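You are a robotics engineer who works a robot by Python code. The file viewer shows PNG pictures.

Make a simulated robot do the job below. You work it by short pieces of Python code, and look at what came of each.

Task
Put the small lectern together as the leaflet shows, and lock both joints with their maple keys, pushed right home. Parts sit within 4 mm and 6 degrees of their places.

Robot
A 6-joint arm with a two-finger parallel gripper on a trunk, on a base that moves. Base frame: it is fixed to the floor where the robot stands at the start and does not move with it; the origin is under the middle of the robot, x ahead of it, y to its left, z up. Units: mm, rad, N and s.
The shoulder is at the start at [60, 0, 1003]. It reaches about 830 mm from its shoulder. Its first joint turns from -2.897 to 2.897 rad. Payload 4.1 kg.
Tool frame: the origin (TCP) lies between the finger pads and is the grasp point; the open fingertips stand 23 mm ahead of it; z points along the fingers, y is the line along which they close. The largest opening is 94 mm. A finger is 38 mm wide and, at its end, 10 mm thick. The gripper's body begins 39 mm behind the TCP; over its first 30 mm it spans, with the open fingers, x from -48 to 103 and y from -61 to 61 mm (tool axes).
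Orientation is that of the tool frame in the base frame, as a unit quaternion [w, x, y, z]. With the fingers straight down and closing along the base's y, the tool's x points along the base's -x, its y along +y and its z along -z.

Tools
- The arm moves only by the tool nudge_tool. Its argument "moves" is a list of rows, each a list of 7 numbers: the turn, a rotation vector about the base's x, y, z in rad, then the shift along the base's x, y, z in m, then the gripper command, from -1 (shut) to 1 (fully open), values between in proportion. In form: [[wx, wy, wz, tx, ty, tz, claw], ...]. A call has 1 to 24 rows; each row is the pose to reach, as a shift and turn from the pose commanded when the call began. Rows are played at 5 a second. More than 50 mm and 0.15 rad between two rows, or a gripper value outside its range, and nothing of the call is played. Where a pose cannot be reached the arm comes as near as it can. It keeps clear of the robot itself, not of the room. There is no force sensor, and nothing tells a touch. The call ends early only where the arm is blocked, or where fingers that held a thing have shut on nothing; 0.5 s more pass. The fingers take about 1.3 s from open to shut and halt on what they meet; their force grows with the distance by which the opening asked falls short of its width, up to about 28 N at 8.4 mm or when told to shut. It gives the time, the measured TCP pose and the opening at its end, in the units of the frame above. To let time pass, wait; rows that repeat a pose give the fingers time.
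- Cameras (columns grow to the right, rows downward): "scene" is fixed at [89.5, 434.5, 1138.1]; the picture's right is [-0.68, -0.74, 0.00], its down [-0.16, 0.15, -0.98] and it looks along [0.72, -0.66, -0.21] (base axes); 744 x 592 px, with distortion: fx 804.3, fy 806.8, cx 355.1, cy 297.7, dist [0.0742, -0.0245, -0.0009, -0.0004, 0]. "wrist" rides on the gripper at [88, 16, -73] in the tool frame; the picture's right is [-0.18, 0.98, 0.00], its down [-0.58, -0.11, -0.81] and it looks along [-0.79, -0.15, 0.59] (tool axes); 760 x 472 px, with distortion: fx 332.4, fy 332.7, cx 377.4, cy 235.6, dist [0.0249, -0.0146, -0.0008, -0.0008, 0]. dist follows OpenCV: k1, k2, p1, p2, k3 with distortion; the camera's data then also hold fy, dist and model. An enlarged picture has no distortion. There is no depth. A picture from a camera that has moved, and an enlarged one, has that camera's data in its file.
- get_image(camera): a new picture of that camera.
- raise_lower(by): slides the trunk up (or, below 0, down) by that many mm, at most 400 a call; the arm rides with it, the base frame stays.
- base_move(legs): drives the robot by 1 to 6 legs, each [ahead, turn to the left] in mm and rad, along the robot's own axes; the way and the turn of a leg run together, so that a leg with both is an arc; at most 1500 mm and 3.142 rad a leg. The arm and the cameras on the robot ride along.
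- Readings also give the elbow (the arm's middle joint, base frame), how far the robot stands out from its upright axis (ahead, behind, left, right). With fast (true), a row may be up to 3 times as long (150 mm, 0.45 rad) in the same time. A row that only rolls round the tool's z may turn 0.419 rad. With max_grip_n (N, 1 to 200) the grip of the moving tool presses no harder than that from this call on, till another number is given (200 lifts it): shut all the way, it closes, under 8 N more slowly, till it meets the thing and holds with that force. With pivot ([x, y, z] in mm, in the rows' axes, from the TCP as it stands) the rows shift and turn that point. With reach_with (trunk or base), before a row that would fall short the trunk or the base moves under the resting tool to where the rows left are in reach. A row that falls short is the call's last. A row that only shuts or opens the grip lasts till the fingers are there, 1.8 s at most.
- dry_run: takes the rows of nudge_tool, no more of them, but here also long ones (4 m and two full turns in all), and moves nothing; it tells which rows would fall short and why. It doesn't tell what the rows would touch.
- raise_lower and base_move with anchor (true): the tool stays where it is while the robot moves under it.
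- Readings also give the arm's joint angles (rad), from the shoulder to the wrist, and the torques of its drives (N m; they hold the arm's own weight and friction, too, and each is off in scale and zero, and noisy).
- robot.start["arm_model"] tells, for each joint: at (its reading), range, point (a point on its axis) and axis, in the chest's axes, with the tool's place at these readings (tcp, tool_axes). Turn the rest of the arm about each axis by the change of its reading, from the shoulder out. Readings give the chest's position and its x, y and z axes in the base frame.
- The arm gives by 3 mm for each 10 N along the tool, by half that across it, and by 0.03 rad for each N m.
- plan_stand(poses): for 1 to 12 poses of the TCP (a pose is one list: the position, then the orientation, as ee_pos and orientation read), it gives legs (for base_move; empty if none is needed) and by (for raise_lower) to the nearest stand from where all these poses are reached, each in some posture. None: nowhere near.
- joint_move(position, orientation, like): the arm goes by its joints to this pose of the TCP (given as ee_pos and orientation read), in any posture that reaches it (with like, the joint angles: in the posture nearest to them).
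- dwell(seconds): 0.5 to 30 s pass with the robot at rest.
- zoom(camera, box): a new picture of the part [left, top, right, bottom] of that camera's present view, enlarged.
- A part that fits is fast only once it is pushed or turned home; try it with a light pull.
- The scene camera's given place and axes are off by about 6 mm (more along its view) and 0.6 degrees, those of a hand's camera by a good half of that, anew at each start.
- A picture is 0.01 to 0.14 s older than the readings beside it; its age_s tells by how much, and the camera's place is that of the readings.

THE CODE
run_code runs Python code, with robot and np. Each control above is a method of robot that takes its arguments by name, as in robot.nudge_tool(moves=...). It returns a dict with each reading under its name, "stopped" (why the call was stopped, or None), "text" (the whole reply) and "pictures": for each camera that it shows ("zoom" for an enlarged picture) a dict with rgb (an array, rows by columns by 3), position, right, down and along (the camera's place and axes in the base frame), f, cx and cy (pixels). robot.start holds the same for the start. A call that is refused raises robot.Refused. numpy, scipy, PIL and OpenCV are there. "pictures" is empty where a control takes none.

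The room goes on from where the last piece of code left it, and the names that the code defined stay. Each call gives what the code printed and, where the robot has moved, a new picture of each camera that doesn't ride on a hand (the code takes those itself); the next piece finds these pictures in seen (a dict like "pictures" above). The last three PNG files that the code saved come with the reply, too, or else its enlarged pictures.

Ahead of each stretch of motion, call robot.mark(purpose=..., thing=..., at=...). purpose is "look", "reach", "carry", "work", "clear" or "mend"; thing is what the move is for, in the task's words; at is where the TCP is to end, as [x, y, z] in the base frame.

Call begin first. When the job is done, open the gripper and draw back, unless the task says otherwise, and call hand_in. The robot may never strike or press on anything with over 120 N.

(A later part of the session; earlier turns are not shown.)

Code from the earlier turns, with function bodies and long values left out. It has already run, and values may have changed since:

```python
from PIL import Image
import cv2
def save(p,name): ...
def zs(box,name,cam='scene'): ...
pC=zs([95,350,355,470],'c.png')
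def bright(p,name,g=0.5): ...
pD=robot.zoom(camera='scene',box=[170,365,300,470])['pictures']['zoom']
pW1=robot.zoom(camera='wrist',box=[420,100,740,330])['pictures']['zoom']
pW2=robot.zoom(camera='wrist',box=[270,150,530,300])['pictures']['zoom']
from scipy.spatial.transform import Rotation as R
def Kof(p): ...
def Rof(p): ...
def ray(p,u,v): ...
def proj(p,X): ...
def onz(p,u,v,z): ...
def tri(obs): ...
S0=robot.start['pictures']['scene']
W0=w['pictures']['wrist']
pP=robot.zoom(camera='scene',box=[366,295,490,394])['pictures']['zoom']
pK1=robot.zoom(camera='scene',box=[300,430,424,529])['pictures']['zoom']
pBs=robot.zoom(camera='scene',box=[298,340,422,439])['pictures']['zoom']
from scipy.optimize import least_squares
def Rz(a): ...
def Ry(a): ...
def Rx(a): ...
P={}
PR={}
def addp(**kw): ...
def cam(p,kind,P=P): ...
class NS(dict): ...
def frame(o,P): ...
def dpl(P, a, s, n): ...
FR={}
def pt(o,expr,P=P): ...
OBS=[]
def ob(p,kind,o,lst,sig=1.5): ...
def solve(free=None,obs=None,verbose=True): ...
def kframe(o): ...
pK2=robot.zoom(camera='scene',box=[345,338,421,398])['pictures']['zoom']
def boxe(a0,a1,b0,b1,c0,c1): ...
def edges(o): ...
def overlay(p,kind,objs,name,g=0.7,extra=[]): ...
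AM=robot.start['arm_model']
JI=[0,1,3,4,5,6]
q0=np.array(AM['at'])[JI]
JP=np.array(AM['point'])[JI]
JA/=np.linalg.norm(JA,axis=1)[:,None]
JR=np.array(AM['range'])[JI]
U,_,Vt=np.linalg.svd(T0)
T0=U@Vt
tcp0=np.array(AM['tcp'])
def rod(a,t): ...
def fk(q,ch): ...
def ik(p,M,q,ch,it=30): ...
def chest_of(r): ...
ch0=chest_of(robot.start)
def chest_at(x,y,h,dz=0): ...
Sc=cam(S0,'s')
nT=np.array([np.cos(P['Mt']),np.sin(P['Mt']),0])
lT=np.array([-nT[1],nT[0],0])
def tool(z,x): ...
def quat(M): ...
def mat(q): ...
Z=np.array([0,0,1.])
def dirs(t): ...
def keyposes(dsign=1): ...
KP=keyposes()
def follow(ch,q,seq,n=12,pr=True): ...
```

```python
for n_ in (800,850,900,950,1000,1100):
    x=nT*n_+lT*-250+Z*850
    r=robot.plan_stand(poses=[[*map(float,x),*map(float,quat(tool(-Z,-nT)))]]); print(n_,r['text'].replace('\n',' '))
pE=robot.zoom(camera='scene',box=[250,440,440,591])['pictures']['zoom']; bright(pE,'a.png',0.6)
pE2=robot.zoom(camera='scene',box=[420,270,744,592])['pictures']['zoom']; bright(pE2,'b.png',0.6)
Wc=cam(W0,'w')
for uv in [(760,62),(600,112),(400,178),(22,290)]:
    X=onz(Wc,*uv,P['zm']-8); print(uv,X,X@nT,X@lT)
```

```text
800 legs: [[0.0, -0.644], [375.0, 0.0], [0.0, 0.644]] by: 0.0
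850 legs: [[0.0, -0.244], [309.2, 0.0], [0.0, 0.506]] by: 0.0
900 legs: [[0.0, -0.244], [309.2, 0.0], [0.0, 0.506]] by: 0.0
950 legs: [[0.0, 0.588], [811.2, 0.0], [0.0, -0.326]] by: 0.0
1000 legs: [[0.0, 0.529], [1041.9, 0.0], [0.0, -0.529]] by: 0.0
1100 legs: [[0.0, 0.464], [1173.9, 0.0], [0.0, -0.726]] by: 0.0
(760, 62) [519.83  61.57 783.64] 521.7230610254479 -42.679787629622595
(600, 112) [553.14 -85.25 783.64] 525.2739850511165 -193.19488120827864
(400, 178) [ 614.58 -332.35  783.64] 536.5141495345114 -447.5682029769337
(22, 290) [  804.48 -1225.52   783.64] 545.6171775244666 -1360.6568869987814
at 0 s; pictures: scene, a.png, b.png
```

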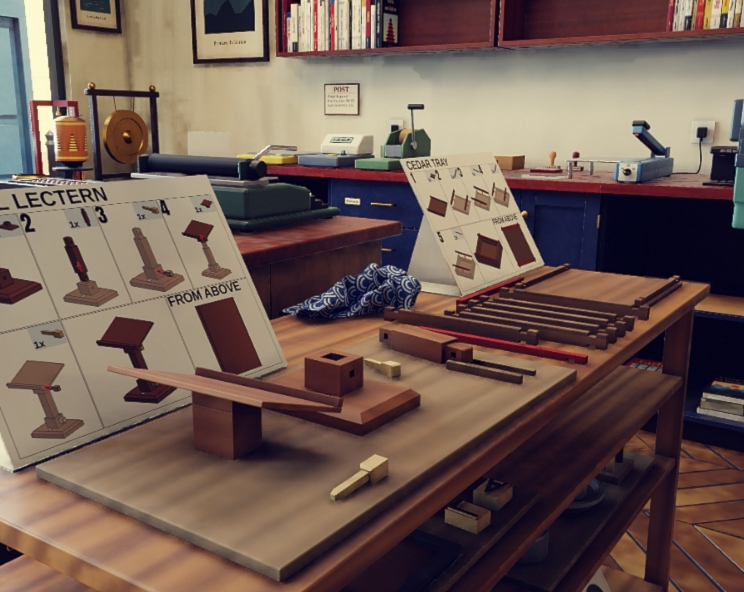

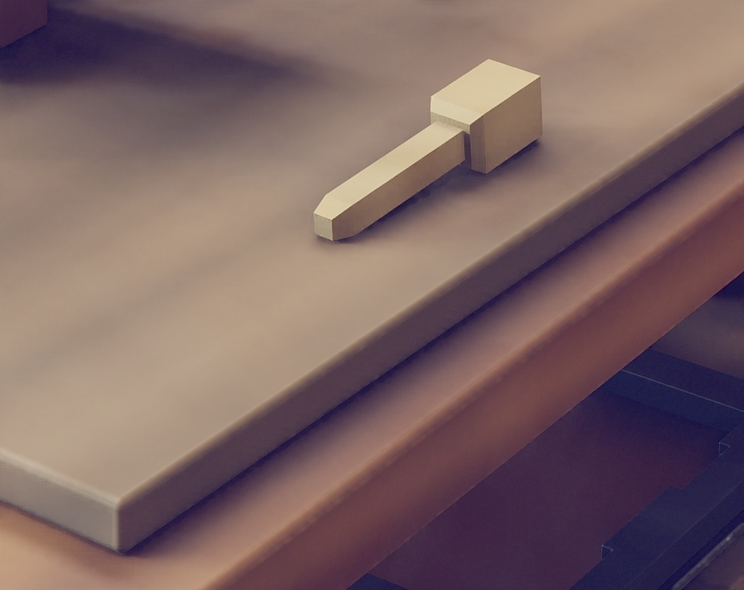

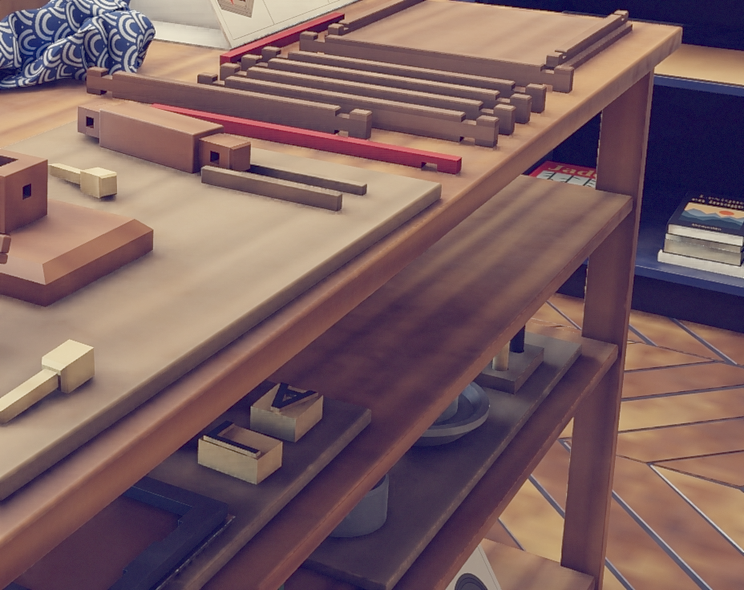

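```python
def keyposes(dsign=1,al=.17,beK=.35):
    p=NS(P); a,b=dirs(p.Bt); B=np.array([p.Bx,p.By,p.zm]); out=[]
    pa_,pb_=dirs(p.Pt); out.append(('postpick',np.array([p.Px,p.Py,p.zm+29]),tool(-Z*np.cos(al)+pa_*np.sin(al),-pa_)))
    zz=b*np.cos(al)-Z*np.sin(al)
    out.append(('postup',B+Z*170-13*b,tool(zz,Z)))
    out.append(('postin',B+Z*120-13*b,tool(zz,Z)))
    out.append(('postout',B+Z*130-55*b,tool(zz,Z)))
    la,lb=dirs(p.Lt); be=.5
    out.append(('Lpick',np.array([p.Lx,p.Ly,p.zm+25])-25*la,tool(la*np.sin(be-.09)-Z*np.cos(be-.09),-la)))
    out.append(('Lpre',B-107*a+Z*58,tool(a*np.sin(be)-Z*np.cos(be),-a)))
    out.append(('Lin',B-52*a+Z*58,tool(a*np.sin(be)-Z*np.cos(be),-a)))
    da_,db_=dirs(p.Dt); D=np.array([p.Dx,p.Dy,p.zm]); s=db_*np.cos(p.ds)+Z*np.sin(p.ds)
    out.append(('deskpre',D+Z*64+107*s,tool(-s,dsign*da_)))
    out.append(('deskpick',D+Z*64+57*s,tool(-s,dsign*da_)))
    s1=-a*np.cos(p.ds+.15)+Z*np.sin(p.ds+.15)
    out.append(('deskmid',D*.7+B*.3+Z*(64+220)+57*s1,tool(-s1,dsign*b)))
    s2=-b*np.cos(p.ds)+Z*np.sin(p.ds)
    out.append(('deskabove',B+Z*(64+205)+57*s2,tool(-s2,-dsign*a)))
    out.append(('deskin',B+Z*(64+160)+57*s2,tool(-s2,-dsign*a)))
    out.append(('deskout',B+Z*(64+160)+107*s2,tool(-s2,-dsign*a)))
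    ka,kb=dirs(p.Kt)
    out.append(('Kpick',np.array([p.Kx,p.Ky,p.zm+25])-20*ka,tool(-Z*np.cos(beK-.09)+ka*np.sin(beK-.09),-ka)))
    zz=b*np.cos(beK)+a*np.sin(beK)
    out.append(('Kpre',B-107*a+Z*176-15*b,tool(zz,-a)))
    out.append(('Kin',B-52*a+Z*176-15*b,tool(zz,-a)))
    return out
for n_,l_,dz in [(225,-270,-100),(225,-270,-160),(225,-300,-130)]:
  for ds_ in (1,-1):
    c=nT*n_+lT*l_; print(n_,l_,dz,c,ds_); follow(chest_at(c[0],c[1],.2,dz),q0,keyposes(ds_))
```

```text
] margin 0.13 err 0.000 min|q5| 1.83
postout    [0.57 0.72 1.45 1.09 1.91 0.84] margin 0.10 err 0.000 min|q5| 1.84
Lpick      [ 0.4   0.36  1.97  0.02  0.41 -0.04] margin 0.13 err 0.000 min|q5| 0.41
Lpre       [ 0.21 -0.11  2.47  0.31  0.31 -0.48] margin 0.10 err 0.000 min|q5| 0.31
Lin        [ 0.17  0.05  2.29  0.25  0.32 -0.39] margin 0.11 err 0.000 min|q5| 0.31
deskpre    [-0.7   0.9   1.14 -0.94  1.93  3.84] margin -0.83 err 0.000 min|q5| 0.14
deskpick   [-0.64  0.83  1.31 -0.96  1.82  3.89] margin -0.89 err 0.000 min|q5| 1.82
deskmid    [-0.24 -0.36  2.1  -0.59  0.4   2.24] margin -0.85 err 0.000 min|q5| 0.40
deskabove  [ 0.55  0.53  1.19  1.1   2.02 -0.35] margin -0.01 err 0.000 min|q5| 0.31
deskin     [ 0.55  0.55  1.3   1.05  1.96 -0.47] margin -0.00 err 0.000 min|q5| 1.96
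deskout    [ 0.62  0.64  1.1   1.07  2.07 -0.41] margin -0.06 err 0.000 min|q5| 1.97
Kpick      [-0.1   0.03  2.38  0.39  0.73 -1.72] margin -0.03 err 0.000 min|q5| 0.73
Kpre       [ 0.7   0.26  2.15  1.31  1.79 -0.87] margin 0.21 err 0.000 min|q5| 0.87
Kin        [ 0.61  0.37  1.98  1.39  1.75 -0.8 ] margin 0.22 err 0.000 min|q5| 1.75
225 -270 -100 [ 274.05 -220.05    0.  ] -1
postpick   [ 0.59  0.66  1.42  0.08  0.91 -0.44] margin 0.77 err 0.000 min|q5| 0.91
postup     [0.5  0.6  1.53 1.15 1.88 0.9 ] margin 0.10 err 0.000 min|q5| 1.09
postin     [0.5  0.68 1.56 1.12 1.83 0.8 ] margin 0.13 err 0.000 min|q5| 1.83
postout    [0.57 0.72 1.45 1.09 1.91 0.84] margin 0.10 err 0.000 min|q5| 1.84
Lpick      [ 0.4   0.36  1.97  0.02  0.41 -0.04] margin 0.13 err 0.000 min|q5| 0.41
Lpre       [ 0.21 -0.11  2.47  0.31  0.31 -0.48] margin 0.10 err 0.000 min|q5| 0.31
Lin        [ 0.17  0.05  2.29  0.25  0.32 -0.39] margin 0.11 err 0.000 min|q5| 0.31
deskpre    [-0.7   0.9   1.14 -0.94  1.93  0.69] margin 0.08 err 0.000 min|q5| 0.36
deskpick   [-0.64  0.83  1.31 -0.96  1.82  0.75] margin 0.09 err 0.000 min|q5| 1.82
deskmid    [-0.24 -0.36  2.1  -0.59  0.4  -0.9 ] margin 0.29 err 0.000 min|q5| 0.40
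deskabove  [ 0.55  0.53  1.19  1.1   2.02 -3.5 ] margin -0.49 err 0.000 min|q5| 0.31
deskin     [ 0.55  0.55  1.3   1.05  1.96 -3.61] margin -0.61 err 0.000 min|q5| 1.96
deskout    [ 0.62  0.64  1.1   1.07  2.07 -3.55] margin -0.61 err 0.000 min|q5| 1.97
Kpick      [-0.1   0.03  2.38  0.39  0.73 -1.72] margin -0.53 err 0.000 min|q5| 0.73
Kpre       [ 0.7   0.26  2.15  1.31  1.79 -0.87] margin 0.21 err 0.000 min|q5| 0.87
Kin        [ 0.61  0.37  1.98  1.39  1.75 -0.8 ] margin 0.22 err 0.000 min|q5| 1.75
225 -270 -160 [ 274.05 -220.05    0.  ] 1
postpick   [ 0.59  0.59  1.34  0.07  1.05 -0.42] margin 0.75 err 0.000 min|q5| 1.05
postup     [0.5  0.53 1.46 1.2  1.93 1.04] margin 0.01 err 0.000 min|q5| 1.23
postin     [0.5  0.59 1.52 1.16 1.89 0.93] margin 0.08 err 0.000 min|q5| 1.89
postout    [0.57 0.64 1.4  1.14 1.97 0.96] margin 0.04 err 0.000 min|q5| 1.89
Lpick      [ 0.4   0.25  1.91  0.02  0.57 -0.03] margin 0.06 err 0.000 min|q5| 0.57
Lpre       [ 0.21 -0.24  2.38  0.19  0.52 -0.34] margin 0.19 err 0.000 min|q5| 0.51
Lin        [ 0.17 -0.06  2.21  0.16  0.51 -0.29] margin 0.20 err 0.000 min|q5| 0.51
deskpre    [-0.7   0.83  1.08 -0.98  2.    3.72] margin -0.72 err 0.000 min|q5| 0.26
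deskpick   [-0.64  0.74  1.27 -0.99  1.89  3.79] margin -0.79 err 0.000 min|q5| 1.89
deskmid    [-0.24 -0.36  1.92 -0.42  0.56  2.06] margin -0.74 err 0.000 min|q5| 0.56
deskabove  [ 0.55  0.54  0.99  1.19  2.09 -0.16] margin -0.09 err 0.000 min|q5| 0.48
deskin     [ 0.55  0.53  1.15  1.12  2.04 -0.31] margin -0.08 err 0.000 min|q5| 2.04
deskout    [ 0.62  0.65  0.91  1.17  2.15 -0.22] margin -0.14 err 0.000 min|q5| 2.04
Kpick      [-0.1  -0.11  2.31  0.32  0.93 -1.62] margin -0.12 err 0.000 min|q5| 0.93
Kpre       [ 0.7   0.14  2.09  1.36  1.84 -0.69] margin 0.17 err 0.000 min|q5| 1.05
Kin        [ 0.61  0.26  1.93  1.42  1.78 -0.64] margin 0.18 err 0.000 min|q5| 1.78
225 -270 -160 [ 274.05 -220.05    0.  ] -1
postpick   [ 0.59  0.59  1.34  0.07  1.05 -0.42] margin 0.75 err 0.000 min|q5| 1.05
postup     [0.5  0.53 1.46 1.2  1.93 1.04] margin 0.01 err 0.000 min|q5| 1.23
postin     [0.5  0.59 1.52 1.16 1.89 0.93] margin 0.08 err 0.000 min|q5| 1.89
postout    [0.57 0.64 1.4  1.14 1.97 0.96] margin 0.04 err 0.000 min|q5| 1.89
Lpick      [ 0.4   0.25  1.91  0.02  0.57 -0.03] margin 0.06 err 0.000 min|q5| 0.57
Lpre       [ 0.21 -0.24  2.38  0.19  0.52 -0.34] margin 0.19 err 0.000 min|q5| 0.51
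Lin        [ 0.17 -0.06  2.21  0.16  0.51 -0.29] margin 0.20 err 0.000 min|q5| 0.51
deskpre    [-0.7   0.83  1.08 -0.98  2.    0.58] margin 0.01 err 0.000 min|q5| 0.55
deskpick   [-0.64  0.74  1.27 -0.99  1.89  0.65] margin 0.02 err 0.000 min|q5| 1.89
deskmid    [-0.24 -0.36  1.92 -0.42  0.56 -1.08] margin 0.22 err 0.000 min|q5| 0.56
deskabove  [ 0.55  0.54  0.99  1.19  2.09 -3.31] margin -0.30 err 0.000 min|q5| 0.48
deskin     [ 0.55  0.53  1.15  1.12  2.04 -3.45] margin -0.45 err 0.000 min|q5| 2.04
deskout    [ 0.62  0.65  0.91  1.17  2.15 -3.36] margin -0.44 err 0.000 min|q5| 2.04
Kpick      [-0.1  -0.11  2.31  0.32  0.93 -1.62] margin -0.37 err 0.000 min|q5| 0.93
Kpre       [ 0.7   0.14  2.09  1.36  1.84 -0.69] margin 0.17 err 0.000 min|q5| 1.05
Kin        [ 0.61  0.26  1.93  1.42  1.78 -0.64] margin 0.18 err 0.000 min|q5| 1.78
225 -300 -130 [ 280.   -249.45    0.  ] 1
postpick   [ 0.54  0.57  1.47  0.07  0.94 -0.38] margin 0.76 err 0.000 min|q5| 0.94
postup     [0.44 0.52 1.56 1.2  1.85 0.97] margin 0.11 err 0.000 min|q5| 1.12
postin     [0.44 0.59 1.61 1.17 1.81 0.85] margin 0.16 err 0.000 min|q5| 1.81
postout    [0.52 0.63 1.51 1.13 1.89 0.88] margin 0.12 err 0.000 min|q5| 1.81
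Lpick      [ 0.33  0.27  1.98 -0.04  0.48  0.08] margin 0.15 err 0.000 min|q5| 0.48
Lpre       [ 0.09 -0.2   2.44  0.1   0.4  -0.17] margin 0.13 err 0.000 min|q5| 0.40
Lin        [ 0.08 -0.02  2.26  0.09  0.4  -0.14] margin 0.14 err 0.000 min|q5| 0.40
deskpre    [-0.74  0.94  0.96 -0.96  2.03  3.74] margin -0.74 err 0.000 min|q5| 0.26
deskpick   [-0.68  0.85  1.19 -0.96  1.91  3.82] margin -0.82 err 0.000 min|q5| 1.91
deskmid    [-0.35 -0.34  1.99 -0.65  0.53  2.33] margin -0.78 err 0.000 min|q5| 0.53
deskabove  [ 0.5   0.47  1.19  1.14  2.   -0.27] margin 0.01 err 0.000 min|q5| 0.40
deskin     [ 0.5   0.48  1.31  1.09  1.94 -0.4 ] margin 0.02 err 0.000 min|q5| 1.94
deskout    [ 0.58  0.56  1.13  1.1   2.05 -0.34] margin -0.04 err 0.000 min|q5| 1.95
Kpick      [-0.2  -0.03  2.34  0.35  0.81 -1.57] margin -0.01 err 0.000 min|q5| 0.81
Kpre       [ 0.63  0.15  2.19  1.38  1.77 -0.79] margin 0.24 err 0.000 min|q5| 0.93
Kin        [ 0.55  0.27  2.02  1.44  1.71 -0.73] margin 0.25 err 0.000 min|q5| 1.71
225 -300 -130 [ 280.   -249.45    0.  ] -1
postpick   [ 0.54  0.57  1.47  0.07  0.94 -0.38] margin 0.76 err 0.000 min|q5| 0.94
postup     [0.44 0.52 1.56 1.2  1.85 0.97] margin 0.11 err 0.000 min|q5| 1.12
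postin     [0.44 0.59 1.61 1.17 1.81 0.85] margin 0.16 err 0.000 min|q5| 1.81
postout    [0.52 0.63 1.51 1.13 1.89 0.88] margin 0.12 err 0.000 min|q5| 1.81
Lpick      [ 0.33  0.27  1.98 -0.04  0.48  0.08] margin 0.15 err 0.000 min|q5| 0.48
Lpre       [ 0.09 -0.2   2.44  0.1   0.4  -0.17] margin 0.13 err 0.000 min|q5| 0.40
Lin        [ 0.08 -0.02  2.26  0.09  0.4  -0.14] margin 0.14 err 0.000 min|q5| 0.40
deskpre    [-0.74  0.94  0.96 -0.96  2.03  0.6 ] margin -0.03 err 0.000 min|q5| 0.47
deskpick   [-0.68  0.85  1.18 -0.96  1.91  0.68] margin -0.01 err 0.000 min|q5| 1.91
deskmid    [-0.35 -0.34  1.99 -0.65  0.53 -0.81] margin 0.20 err 0.000 min|q5| 0.53
deskabove  [ 0.5   0.47  1.19  1.14  2.   -3.42] margin -0.41 err 0.000 min|q5| 0.40
deskin     [ 0.5   0.48  1.31  1.09  1.94 -3.54] margin -0.54 err 0.000 min|q5| 1.94
deskout    [ 0.58  0.56  1.13  1.1   2.05 -3.48] margin -0.54 err 0.000 min|q5| 1.95
Kpick      [-0.2  -0.03  2.34  0.35  0.81 -1.57] margin -0.46 err 0.000 min|q5| 0.81
Kpre       [ 0.63  0.15  2.19  1.38  1.77 -0.79] margin 0.24 err 0.000 min|q5| 0.93
Kin        [ 0.55  0.27  2.02  1.44  1.71 -0.73] margin 0.25 err 0.000 min|q5| 1.71
at 0 s; pictures: none, as the robot has not moved
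```

```python
def simlegs(legs,x=-1.3,y=-1,h=0):
    worst=0
    for d,t in legs:
        for i in range(50):
            x+=d/50*np.cos(h+t/100); y+=d/50*np.sin(h+t/100); h+=t/50
            for cx,cy in [(241,268),(241,-268),(-255,268),(-255,-268)]:
                worst=max(worst,(Rz(h)@[cx,cy,0]+[x,y,0])@nT)
    return x,y,h,worst
c=nT*215+lT*-275; print(c)
for hf in (0.0,0.1,0.2):
  for d1 in (0,60,120,180,240):
    r=least_squares(lambda v: np.array(simlegs([[d1,v[0]],[v[1],hf-v[0]]])[:2])-c[:2],[-1,250])
    L=[[d1,r.x[0]],[r.x[1],hf-r.x[0]]]; print(np.round(L,3).tolist(),np.round(simlegs(L),1))
```

```text
[ 265.24 -226.93    0.  ]
[[0.0, -1.406], [379.941, 1.406]] [ 265.2 -226.9    0.   504.3]
[[60.0, -1.406], [319.941, 1.406]] [ 265.2 -226.9    0.   504.3]
[[120.0, -1.406], [259.941, 1.406]] [ 265.2 -226.9   -0.   506.6]
[[180.0, -1.406], [199.941, 1.406]] [ 265.2 -226.9   -0.   515. ]
[[240.0, -1.406], [139.941, 1.406]] [ 265.2 -226.9    0.   528.8]
[[0.0, -1.506], [389.989, 1.606]] [ 265.2 -226.9    0.1  481.4]
[[60.0, -1.491], [328.399, 1.591]] [ 265.2 -226.9    0.1  484.2]
[[120.0, -1.475], [266.81, 1.575]] [ 265.2 -226.9    0.1  492.2]
[[180.0, -1.459], [205.222, 1.559]] [ 265.2 -226.9    0.1  505. ]
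[[240.0, -1.443], [143.636, 1.543]] [ 265.2 -226.9    0.1  522. ]
[[0.0, -1.606], [401.832, 1.806]] [ 265.2 -226.9    0.2  460.2]
[[60.0, -1.575], [338.356, 1.775]] [ 265.2 -226.9    0.2  468. ]
[[120.0, -1.544], [274.889, 1.744]] [ 265.2 -226.9    0.2  480. ]
[[180.0, -1.513], [211.428, 1.713]] [ 265.2 -226.9    0.2  496. ]
[[240.0, -1.481], [147.975, 1.681]] [ 265.2 -226.9    0.2  515.7]
at 0 s; pictures: none, as the robot has not moved
```

```python
for hf in (0.0,0.1,0.2):
  for d3 in (0,120,180,240):
    r=least_squares(lambda v: np.array(simlegs([[0,v[0]],[v[1],0],[d3,hf-v[0]]])[:2])-c[:2],[-1,250])
    L=[[0,r.x[0]],[r.x[1],0],[d3,hf-r.x[0]]]; print(np.round(L,3).tolist(),np.round(simlegs(L),1))
for uv in [(0,0),(0,100),(0,170),(200,0),(380,0)]: print(uv,onz(Wc,*uv,0))
```

```text
[[0.0, -0.703], [349.412, 0.0], [0.0, 0.703]] [ 265.2 -226.9   -0.   575.4]
[[0.0, -0.839], [239.774, 0.0], [120.0, 0.839]] [ 265.2 -226.9   -0.   514.8]
[[0.0, -0.927], [185.379, 0.0], [180.0, 0.927]] [ 265.2 -226.9   -0.   505.5]
[[0.0, -1.034], [131.009, 0.0], [240.0, 1.034]] [ 265.2 -226.9    0.   504.3]
[[0.0, -0.703], [349.412, 0.0], [0.0, 0.803]] [ 265.2 -226.9    0.1  575.4]
[[0.0, -0.856], [242.802, 0.0], [120.0, 0.956]] [ 265.2 -226.9    0.1  507.4]
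[[0.0, -0.953], [190.033, 0.0], [180.0, 1.053]] [ 265.2 -226.9    0.1  491.8]
[[0.0, -1.069], [137.325, 0.0], [240.0, 1.169]] [ 265.2 -226.9    0.1  484.4]
[[0.0, -0.703], [349.412, 0.0], [0.0, 0.903]] [ 265.2 -226.9    0.2  575.4]
[[0.0, -0.871], [246.16, 0.0], [120.0, 1.071]] [ 265.2 -226.9    0.2  502. ]
[[0.0, -0.976], [195.19, 0.0], [180.0, 1.176]] [ 265.2 -226.9    0.2  481.9]
[[0.0, -1.101], [144.327, 0.0], [240.0, 1.301]] [ 265.2 -226.9    0.2  470. ]
(0, 0) [  443.87 -1461.19     0.  ]
(0, 100) [  709.07 -1801.52     0.  ]
(0, 170) [  991.71 -2171.22     0.  ]
(200, 0) [ 558.97 -881.86    0.  ]
(380, 0) [ 654.43 -364.46    0.  ]
at 0 s; pictures: none, as the robot has not moved
```

```python
robot.mark(purpose='reach',thing='lectern post',at=[850,-408,821])
r=robot.base_move(legs=[[0,-0.856],[243,0],[120,0.956]]); print(r['text']); last=r
W1=robot.get_image(camera='wrist')['pictures']['wrist']; save(W1,'a.png')
```

```text
t: 6.6
ee_pos: [665.6, -502.4, 1062.0]
orientation: [0.0, -0.061, 0.998, 0.0]
grip_width: 93.9
joint angles: [0.812, 0.225, 0.0, 1.634, -0.002, 1.285, -0.81]
joint torques: [-1.63, -12.26, 0.91, -8.23, 0.29, 0.15, -0.02]
elbow: [410.2, -293.7, 1298.7]
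trunk travel left (down, up): [-433.0, 157.0]
robot x, y, heading: [270.6, -232.4, 0.118]
stands out: [414.0, 257.0, 268.0, 379.0]
chest position: [269.7, -231.0, 1003.0]
chest axes: [[0.9925, 0.1224, 0.0002], [-0.1224, 0.9925, 0.0001], [-0.0002, -0.0001, 1.0]]
at 7 s; pictures: scene, a.png
```

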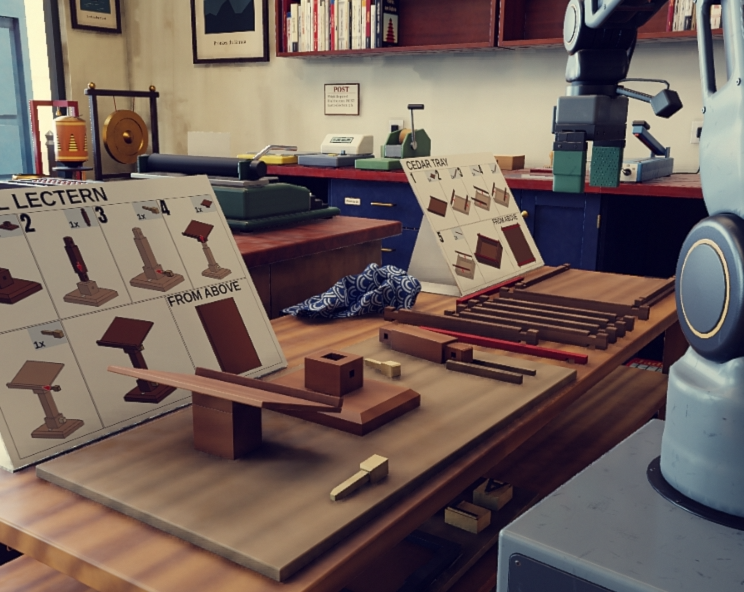

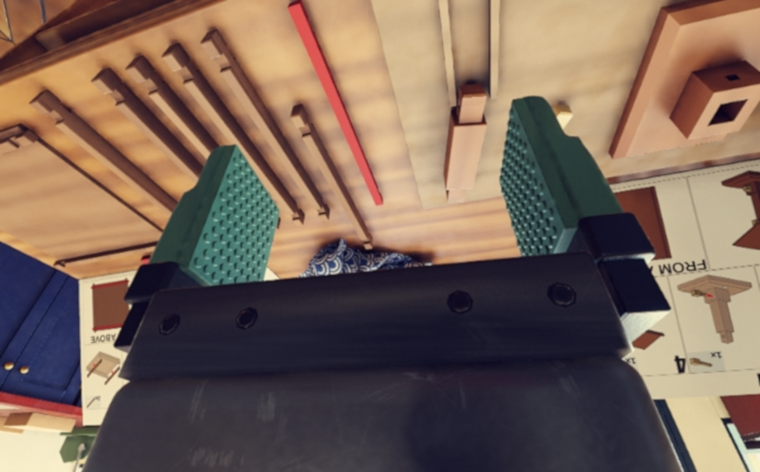

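```python
def qof(r): return np.array(r['joint angles'])[JI]
print(fk(qof(last),chest_of(last))[:2], last['ee_pos'], last['orientation'], last['joint angles'])
st1=last
def zz_(camn,box,name=None,g=0.7):
    p=robot.zoom(camera=camn,box=[int(round(b)) for b in box])['pictures']['zoom']
    if name: bright(p,name,g)
    return p
pG=zz_('scene',[540,70,700,200],'a.png',.6)
W1b=zz_('wrist',[590,0,760,170],'b.png')
W1p=zz_('wrist',[400,70,600,205],'c.png')
```

```text
(array([ 654.66, -503.84, 1063.19]), array([[-0.99, -0.12,  0.01],
       [-0.12,  0.99,  0.  ],
       [-0.01,  0.  , -1.  ]])) [665.6, -502.4, 1062.0] [0.0, -0.061, 0.998, 0.0] [0.812, 0.225, 0.0, 1.634, -0.002, 1.285, -0.81]
at 7 s; pictures: a.png, b.png, c.png
```

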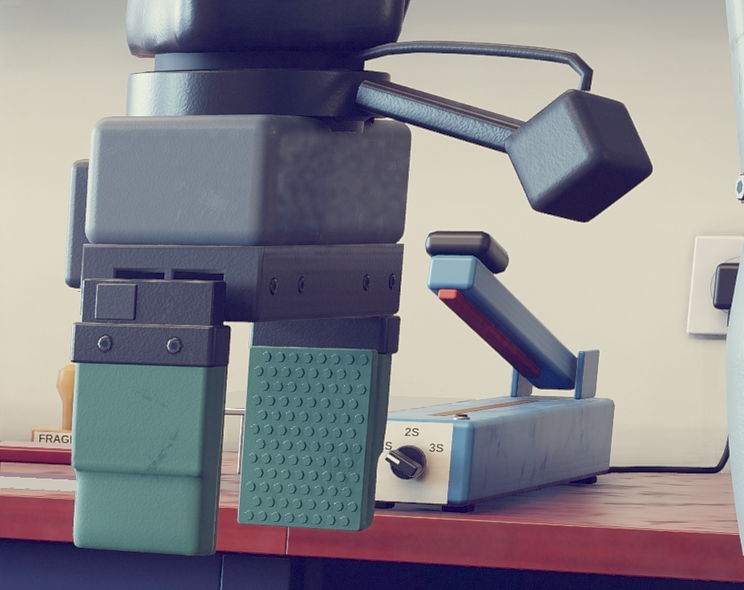

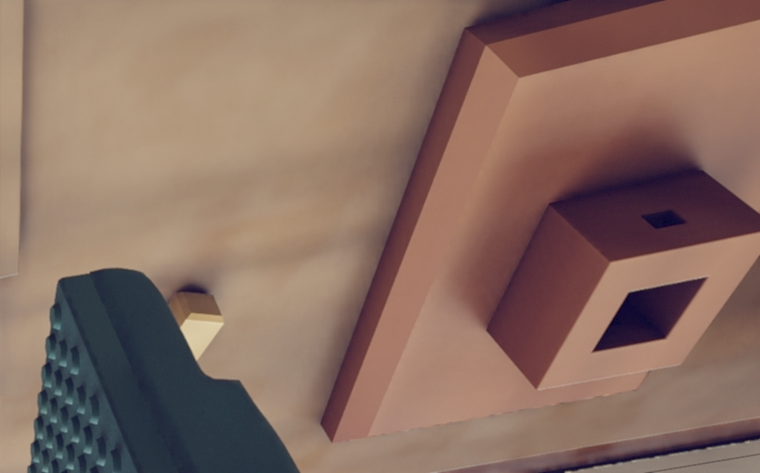

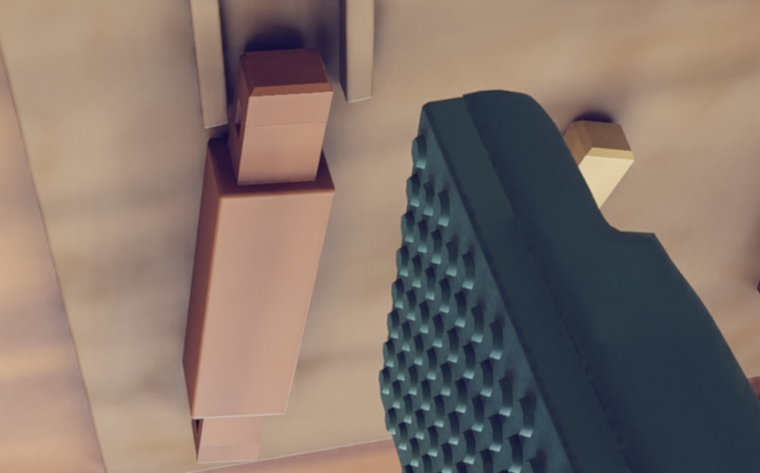

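```python
Wf1=zz_('wrist',[130,130,330,300],'a.png',.6)
Wf2=zz_('wrist',[450,85,650,270],'b.png',.6)
pG2=zz_('scene',[545,120,635,200],'c.png',.6)
```

```text
at 7 s; pictures: a.png, b.png, c.png
```

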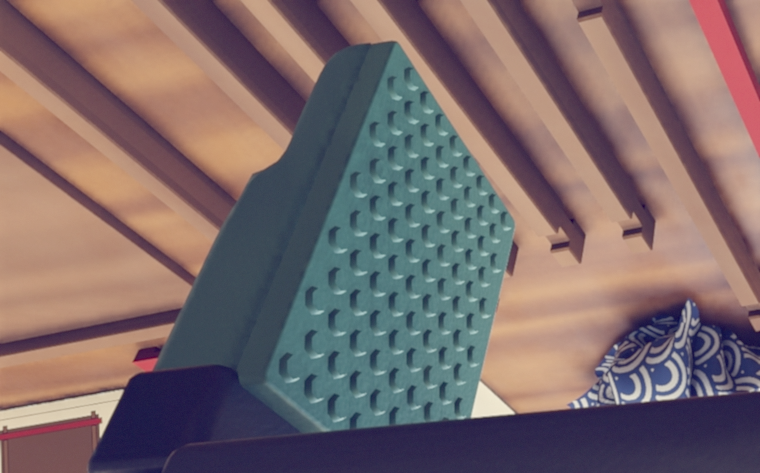

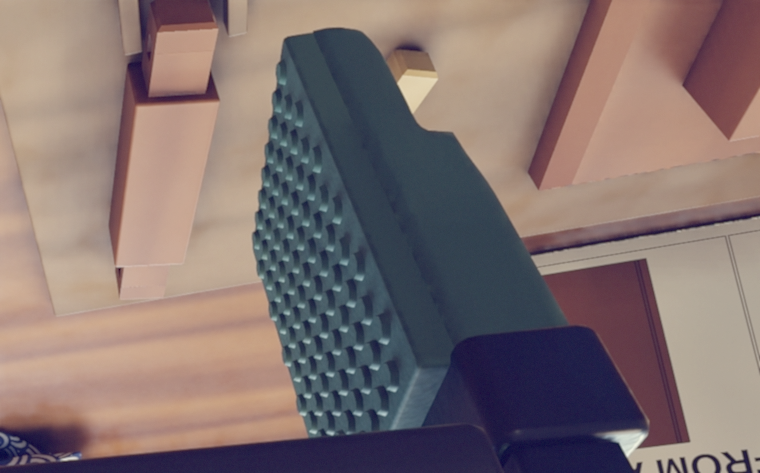

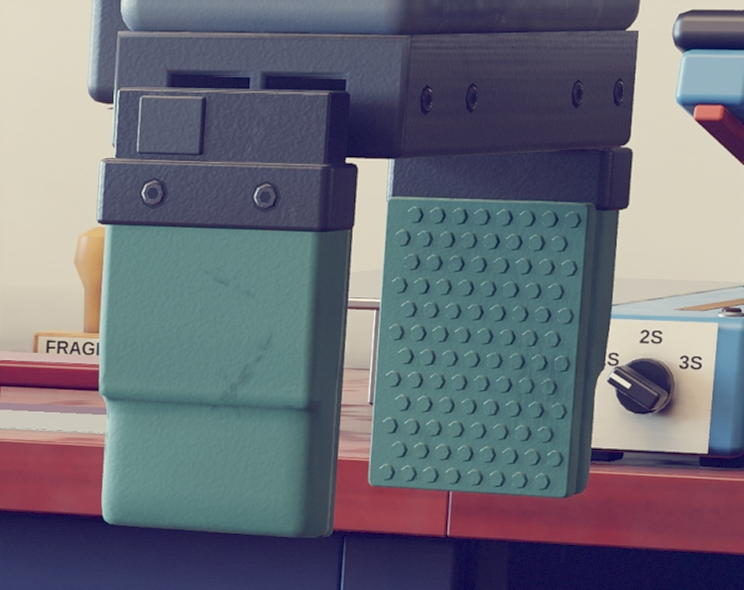

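```python
addp(gx=(19,.7),gy=(47.4,.6),gz=(23,.5),gz0=(-23,3))
def toolframe(r):
    M,t=mat(r['orientation']),np.array(r['ee_pos'],float); return lambda P:(M,t)
FR['T1']=toolframe(st1)
ob(pG2,'s','T1',[('-gx,-gy,gz0',386,197),('gx,-gy,gz0',588,202),('gx,-gy,gz',566,498),('-gx,-gy,gz',368,485)],2)
ob(Wf1,'w','T1',[('gx,-gy,gz',397,40),('-gx,-gy,gz',516,222),('gx,-gy,gz0',264,384)],2)
ob(Wf2,'w','T1',[('gx,gy,gz',284,37),('-gx,gy,gz',253,243),('gx,gy,gz0',417,367)],2)
ob(W1b,'w','B',[('-pa,-pb,0',466,27),('-pa,-pb,h1',486,44),('-pa+ci,-pb+ci,h2',519,77),('pa,-pb,0',320,423),('pa,-pb,h1',332,442),('-ca,-cb,h2',551,203),('-ca,cb,h2',700,168),('-ca,-cb,hc',609,262),('ca,-cb,hc',537,389),('ca,-cb,h2',487,329),
('-ma,-mb,hc',628,292),('-ma,mb,hc',708,277),('ma,mb,hc',666,338),('ma,-mb,hc',592,352),('-ca,-hs,hh-hs',641,215),('-ca,hs,hh-hs',672,209),('-ca,hs,hh+hs',686,222),('-ca,-hs,hh+hs',655,229)])
ob(W1p,'w','P',[('-bl,-bw,bh',218,195),('-bl,bw,bh',335,190),('bl,bw,bh',286,414),('bl,-bw,bh',191,418),('-bl,-bw,0',208,140),('-bl,-tw,bh/2+tw',238,184),('-bl,tw,bh/2+tw',315,181),('-bl-tl+tch,-tw,bh/2+tw',249,96),('-bl-tl+tch,tw,bh/2+tw',332,92)],2)
ob(W1p,'w','L',[('-kl+kc,kw,kh',634,160),('-kl+kc,-kw,kh',585,155),('-kl,kw-kci,kh-kci',630,151),('-kl,-kw+kci,kh-kci',592,147),('-kl,kw-kci,-kh+kci',619,124),('-kl,-kw+kci,-kh+kci',582,120)],2)
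OB0=[o for o in OBS if o[0] is pW1 or o[0] is pW2]
solve()
OBS=[o for o in OBS if not(o[0] is pW1 or o[0] is pW2)]
solve()
for o in OB0: print(o[2],o[4],proj(cam(o[0],'w'),pt(o[2],o[3]))[0]-o[5:7])
```

```text
s0=-1.107±2; s1=2.772±1; s2=11.38±3; s3=-0.006922±0.001; s4=0.001238±0.002; s5=-0.004158±0.001; w0=-0.5862±0.3; w1=1.835±0.5; w2=-1.165±0.7; w3=-0.004967±0.002; w4=-0.004391±0.002; w5=8.686e-06±0.001; zm=793±0.8; Bx=788.5±0.8; By=-176.4±1; Bt=0.1924±0.002; ca=26.53±0.1; cb=22.77±0.2; hc=59.77±0.3; h2=22.11±0.2; h1=14.02±0.3; pa=84.76±0.2; pb=59.59±0.2; ci=8.767±0.2; ma=12.14±0.2; mb=11.31±0.2; hh=43.97±0.3; hs=4.37±0.1; Px=856.9±0.7; Py=-410±0.8; Pt=0.005153±0.004; bl=49.56±0.3; bw=17.52±0.2; bh=31.75±0.3; tw=11.65±0.2; tl=34.52±2; tch=4±2; ph=16.21±0.3; phs=4.511±0.1; Dx=767.5±1; Dy=-11.04±1; Dt=0.2643±0.005; da=26.84±0.3; db=22.59±0.3; dh=49.8±0.4; dW=99.5±0.5; dHi=68.98±0.6; dLo=69.11±1; dz=66.43±0.4; ds=0.3441±0.003; dt=5.38±0.4; lh=9.384±0.5; lw=7.056±0.9; Mx=607.8±1; My=-212.6±1; Mt=0.1984±0.003; mL=308.6±1; mD=315.1±2; Kx=610±0.9; Ky=-59.44±1; Kt=1.698±0.01; Kp=0.105±0.01; Lx=835.2±0.8; Ly=-308.2±1; Lt=-0.1545±0.01; Lp=0.08349±0.005; kw=7.959±0.1; kh=8.002±0.08; kl=27.84±0.5; kc=2.748±0.2; kci=1.765±0.1; ks=4.053±0.07; kL=46.8±0.6; ktl=6.009±0.3; kts=2.743±0.1; gx=18.51±0.1; gy=47.64±0.3; gz=23.15±0.5; gz0=-28.68±0.6
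rms 0.6314346131601521
s0=-0.9352±3; s1=2.479±2; s2=7.243±7; s3=-0.007304±0.001; s4=-5.017e-05±0.003; s5=-0.003069±0.001; w0=-0.558±0.4; w1=1.743±0.5; w2=-1.835±1; w3=-0.006687±0.002; w4=-0.004562±0.003; w5=-6.672e-05±0.001; zm=792.2±2; Bx=789.2±1; By=-175.3±2; Bt=0.1927±0.002; ca=26.66±0.2; cb=22.85±0.2; hc=60.16±0.5; h2=22.29±0.3; h1=14.15±0.3; pa=85.09±0.6; pb=59.76±0.4; ci=8.766±0.2; ma=12.2±0.2; mb=11.34±0.2; hh=44.28±0.4; hs=4.386±0.1; Px=858±1; Py=-409.7±1; Pt=0.005096±0.004; bl=49.81±0.4; bw=17.59±0.2; bh=31.82±0.4; tw=11.68±0.2; tl=34.67±2; tch=4±2; ph=16.3±0.3; phs=4.532±0.1; Dx=768.8±2; Dy=-9.744±3; Dt=0.2644±0.005; da=27.04±0.3; db=22.63±0.4; dh=49.99±0.5; dW=100.1±0.9; dHi=69.03±0.7; dLo=69.56±1; dz=66.76±0.6; ds=0.3456±0.003; dt=5.47±0.4; lh=9.442±0.5; lw=7.087±0.9; Mx=607±2; My=-210±3; Mt=0.1972±0.004; mL=307.8±3; mD=317.7±3; Kx=610.1±1; Ky=-58.24±3; Kt=1.7±0.01; Kp=0.1024±0.01; Lx=836.2±1; Ly=-307.6±1; Lt=-0.1552±0.01; Lp=0.0839±0.005; kw=7.992±0.1; kh=8.043±0.1; kl=28.03±0.5; kc=2.763±0.2; kci=1.777±0.1; ks=4.072±0.08; kL=47.1±0.7; ktl=6.043±0.3; kts=2.754±0.1; gx=18.61±0.2; gy=47.89±0.4; gz=23.16±0.5; gz0=-28.86±0.6
rms 0.6266119349677144
B -ca,0,hh [ 2.53 -1.39]
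B -pa,-pb,0 [ 1.08 -3.25]
B -pa,-pb,h1 [ 1.71 -2.33]
B -pa+ci,-pb+ci,h2 [ 0.7  -2.17]
B -ca,-cb,h2 [-0.1  -3.14]
D dpl(-dW,dHi,0) [-0.59  1.41]
M 0,-mL,0 [ 5.74 -4.77]
at 7 s; pictures: none, as the robot has not moved
```

```python
OBS+= [(o[0],o[1],o[2],o[3],o[4],o[5],o[6],4) for o in OB0]
def pose(r): return np.array(r['ee_pos'],float),mat(r['orientation'])
def claw(wd): return float(np.clip(wd/47.-1,-1,1))
G=[1.0]
def plan(way,grip=None,v=38,wv=0.125,start=None,blend=0.35,nmin=2,gspan=(0,1)):
    x0,M0=pose(last) if start is None else start
    xs=[x0]+[np.array(a,float) for a,_ in way]; Ms=[M0]+[m for _,m in way]
    rvs=[R.from_matrix(Ms[i+1]@Ms[i].T).as_rotvec() for i in range(len(way))]
    d=np.array([max(np.linalg.norm(xs[i+1]-xs[i])/v,np.linalg.norm(rvs[i])/wv,1e-3) for i in range(len(way))]); cum=np.r_[0,np.cumsum(d)]
    bw=[0]+[blend*min(d[i],d[i+1]) for i in range(len(d)-1)]+[0]
    def ramp(u,b): return max(u,0) if (b<=0 or abs(u)>=b) else (u+b)**2/(4*b)
    n=max(nmin,int(np.ceil(cum[-1]+1.0))); st=np.ones(n)
    if n>=3: st[0]=st[-1]=.5
    S=np.cumsum(st)/st.sum()*cum[-1]; rows=[];ab=[]
    g1=G[0] if grip is None else grip
    for s in S:
        x=x0.copy();M=M0.copy()
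        for i in range(len(d)):
            f=(ramp(s-cum[i],bw[i])-ramp(s-cum[i+1],bw[i+1]))/d[i]
            x=x+f*(xs[i+1]-xs[i]); M=R.from_rotvec(rvs[i]*f).as_matrix()@M
        gf=np.clip((s/cum[-1]-gspan[0])/(gspan[1]-gspan[0]),0,1)
        rows.append([*map(float,R.from_matrix(M@M0.T).as_rotvec()),*map(float,(x-x0)/1000),float(G[0]+(g1-G[0])*gf)]); ab.append((x,M))
    return rows,ab
def play(rows,**kw):
    global last
    r=robot.nudge_tool(moves=rows,**kw); last=r; G[0]=rows[-1][6]
    print(len(rows),'rows; stopped:',r['stopped'],'| t',r['t'],'pos',r['ee_pos'],'q',r['orientation'],'w',r['grip_width'],'\n  J',r['joint angles'],'tau',r['joint torques'],'chest',r['chest position'])
    return r
def err(x,M):
    a,b=pose(last); print('  off by',a-x,'rot',np.round(R.from_matrix(b@M.T).as_rotvec(),4).tolist())
al=.3
def postgrasp():
    p=NS(P); a,b=dirs(p.Pt); return np.array([p.Px,p.Py,p.zm+32])-12*a,tool(-Z*np.cos(al)+a*np.sin(al),-a)
xg,Mg=postgrasp()
robot.mark(purpose='reach',thing='lectern post',at=xg.tolist())
last=robot.raise_lower(by=-90); print(last['ee_pos'],last['stopped'])
xp=xg-50*Mg[:,2]
rows,ab=plan([(xg-90*Mg[:,2],Mg),(xp,Mg)],grip=claw(62))
print(robot.dry_run(moves=rows)['text'])
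play(rows); err(xp,Mg); st2=last
W2=robot.get_image(camera='wrist')['pictures']['wrist']; overlay(W2,'w','PBL','a.png',1)
```

```text
[666.2, -501.7, 973.0] None
every row is in reach
8 rows; stopped: None | t 10.6 pos [832.0, -409.4, 870.9] q [0.15, -0.001, 0.989, -0.001] w 61.1 
  J [0.513, 0.482, 0.0, 1.602, 0.161, 0.785, -0.492] tau [-1.59, -16.18, 0.99, -7.91, 0.28, -0.06, 0.02] chest [270.4, -229.4, 914.4]
  off by [ 0.74  0.48 -1.09] rot [-0.0023, -0.001, -0.0034]
at 11 s; pictures: scene, a.png
```

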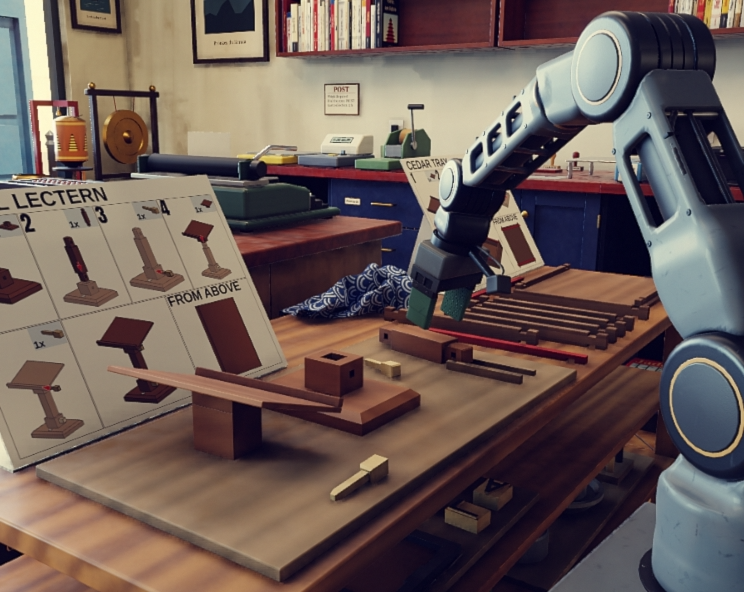

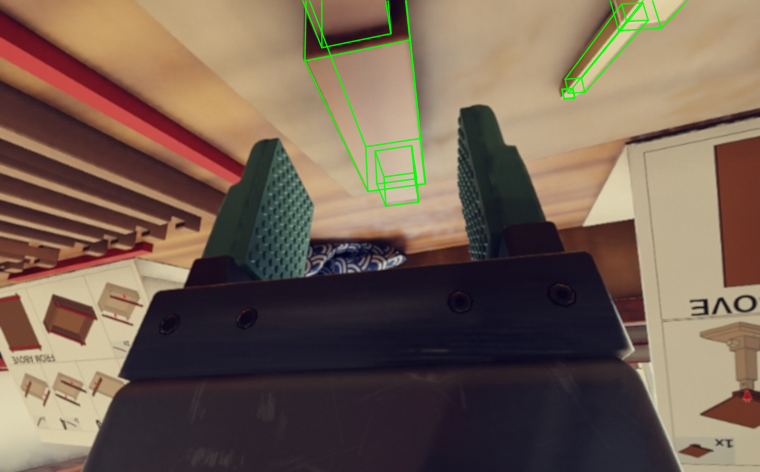

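```python
W2p=zz_('wrist',[230,0,500,215],'a.png',.8)
W2k=zz_('wrist',[530,0,720,115],'b.png',.8)
pG3=zz_('scene',[372,250,496,370],'c.png',.6)
```

```text
at 11 s; pictures: a.png, b.png, c.png
```

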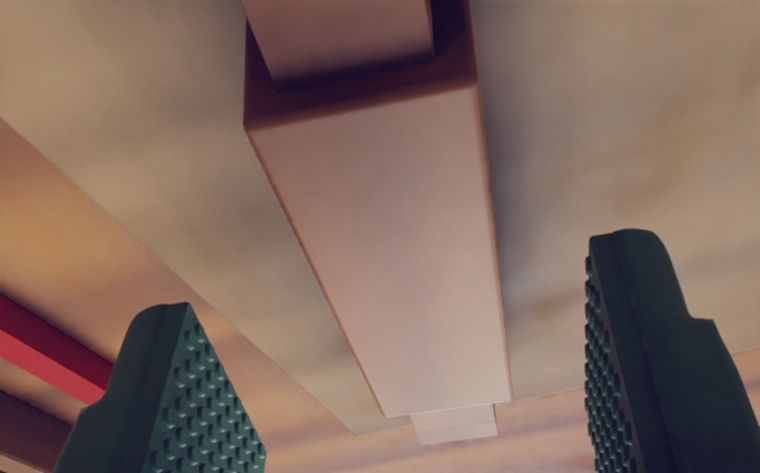

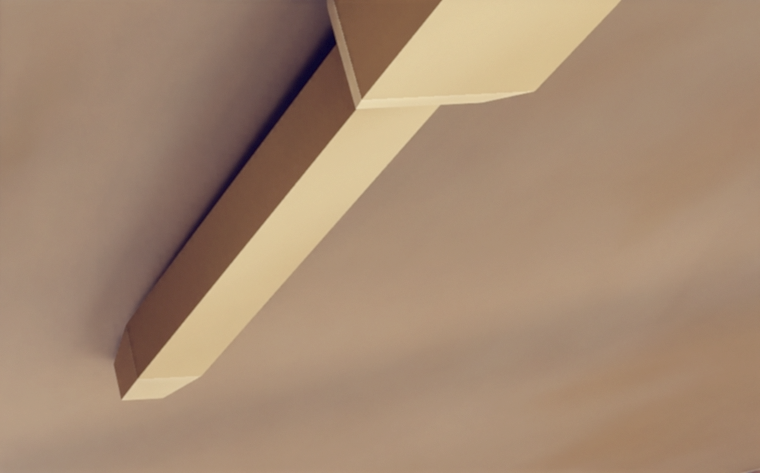

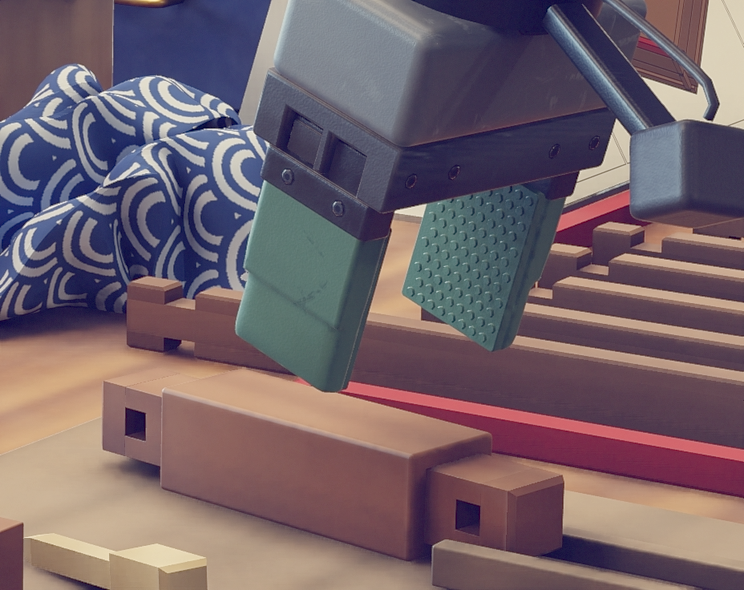

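```python
addp(th=11,tl2=(0,5),tw2=(0,3),th2=(0,3),ph2=(0,3),ks2=(0,1)); PR['tch']=(2,.01);P['tch']=2
def rewrite(fn):
    global OBS
    new=[]
    for o in OBS:
        e=fn(o); new.append((o[0],o[1],o[2],compile(e,'e','eval'),e,*o[5:]))
    OBS=new
def fn(o):
    e=o[4]
    if o[2]=='P':
        e=e.replace('bh/2+tw','bh/2+th')
        if e.startswith('bl+ph'): e=e.replace('bl+ph','bl+ph2+ph',1).replace(',tw,',',tw+tw2,')
    if o[2] in('K','L') and e.endswith('ks'): e=e[:-2]+'(ks+ks2)'
    return e
rewrite(fn)
FR['T2']=toolframe(st2); dg=(93.9-61.1)/2
ob(W2p,'w','P',[('-bl,-bw,bh',244,129),('-bl,bw,bh',479,82),('bl,bw,bh',512,402),('bl,-bw,bh',384,418),('-bl,-tw,bh/2+th',279,92),('-bl,tw,bh/2+th',435,58),('bl+tl+tl2-tch,-tw-tw2,bh/2+th+th2',421,445),('bl+tl+tl2-tch,tw+tw2,bh/2+th+th2',497,435)],2)
ob(pP,'s','P',[('bl+tl+tl2-tch,tw+tw2,bh/2+th+th2',82,191),('bl+tl+tl2-tch,tw+tw2,bh/2-th-th2',81,276)],2)
ob(pG3,'s','T2',[(f'-gx,-gy+{dg},gz',402,291),(f'gx,-gy+{dg},gz',492,351)],2)
ob(W2p,'w','T2',[(f'gx,-gy+{dg},gz',188,301),(f'gx,gy-{dg},gz',589,236),(f'-gx,-gy+{dg},gz',267,452)],2)
ob(W2k,'w','L',[('-kc,-kw,kh',362,99),('-kc,kw,kh',535,91),('kL-ktl,-ks,ks+ks2',138,378),('kL-ktl,ks,ks+ks2',202,376),('kL,-kts,kts',122,400),('kL,kts,kts',163,398),('kL,-kts,-kts',114,363),('kL-ktl,-ks,-ks-ks2',127,325)],2)
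solve()
xg,Mg=postgrasp(); print(xg)
```

```text
s0=-0.8375±2; s1=3.135±1; s2=5.731±1; s3=-0.007318±0.001; s4=-0.0004414±0.002; s5=-0.003785±0.0008; w0=-0.3495±0.1; w1=1.963±0.5; w2=-1.333±0.6; w3=-0.004146±0.001; w4=-0.004797±0.0008; w5=3.888e-05±0.001; zm=791.4±0.6; Bx=789.2±0.7; By=-175±0.5; Bt=0.1928±0.002; ca=26.68±0.1; cb=22.89±0.2; hc=60.23±0.2; h2=22.34±0.2; h1=14.19±0.3; pa=85.22±0.2; pb=59.8±0.2; ci=8.774±0.2; ma=12.22±0.2; mb=11.35±0.2; hh=44.34±0.2; hs=4.392±0.1; Px=857.6±0.6; Py=-409.6±0.2; Pt=0.005291±0.002; bl=49.78±0.2; bw=17.67±0.2; bh=32.39±0.3; tw=11.9±0.2; tl=32.07±0.4; tch=2±0.01; ph=15.78±0.4; phs=4.54±0.1; Dx=768.5±1; Dy=-9.067±0.8; Dt=0.2659±0.004; da=27.05±0.3; db=22.69±0.3; dh=50.05±0.4; dW=100.2±0.5; dHi=69.2±0.6; dLo=69.76±1; dz=66.82±0.4; ds=0.3453±0.003; dt=5.468±0.4; lh=9.456±0.5; lw=7.156±0.9; Mx=607.5±1; My=-211.4±1; Mt=0.1994±0.003; mL=309.8±1; mD=317.5±2; Kx=609.9±0.8; Ky=-57.92±0.9; Kt=1.718±0.006; Kp=0.088±0.005; Lx=836.6±0.6; Ly=-307.7±0.3; Lt=-0.1668±0.003; Lp=0.08572±0.003; kw=8±0.08; kh=7.989±0.08; kl=28.58±0.3; kc=2.859±0.2; kci=1.769±0.1; ks=4.097±0.1; kL=48.06±0.3; ktl=6.078±0.2; kts=2.742±0.07; gx=18.56±0.1; gy=47.81±0.3; gz=23.32±0.5; gz0=-28.74±0.6; th=10.83±0.3; tl2=1.254±0.7; tw2=-0.0431±0.4; th2=0.3835±0.4; ph2=1.429±0.7; ks2=-0.09739±0.1
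rms 0.663846941531081
  big w T2 gx,-gy+16.400000000000002,gz (188, 301) [6.04 1.71]
[ 845.61 -409.69  823.39]
at 11 s; pictures: none, as the robot has not moved
```

```python
rows,ab=plan([(xg,Mg)],v=22)
rows.append(rows[-1][:6]+[-1.0])
play(rows); err(xg,Mg); st3=last
W3=robot.get_image(camera='wrist')['pictures']['wrist']; overlay(W3,'w','PBL','a.png',1)
p3=zz_('scene',[366,270,490,380]); overlay(p3,'s','P','b.png',.6)
```

```text
5 rows; stopped: None | t 12.9 pos [845.2, -409.5, 822.4] q [0.149, -0.005, 0.989, 0.001] w 35.6 
  J [0.506, 0.588, 0.0, 1.587, 0.178, 0.7, -0.515] tau [-1.45, -16.51, 1.0, -8.19, 0.28, -0.2, 0.03] chest [270.5, -229.4, 914.4]
  off by [-0.41  0.19 -0.99] rot [0.0005, 0.0009, 0.0049]
at 13 s; pictures: scene, a.png, b.png
```

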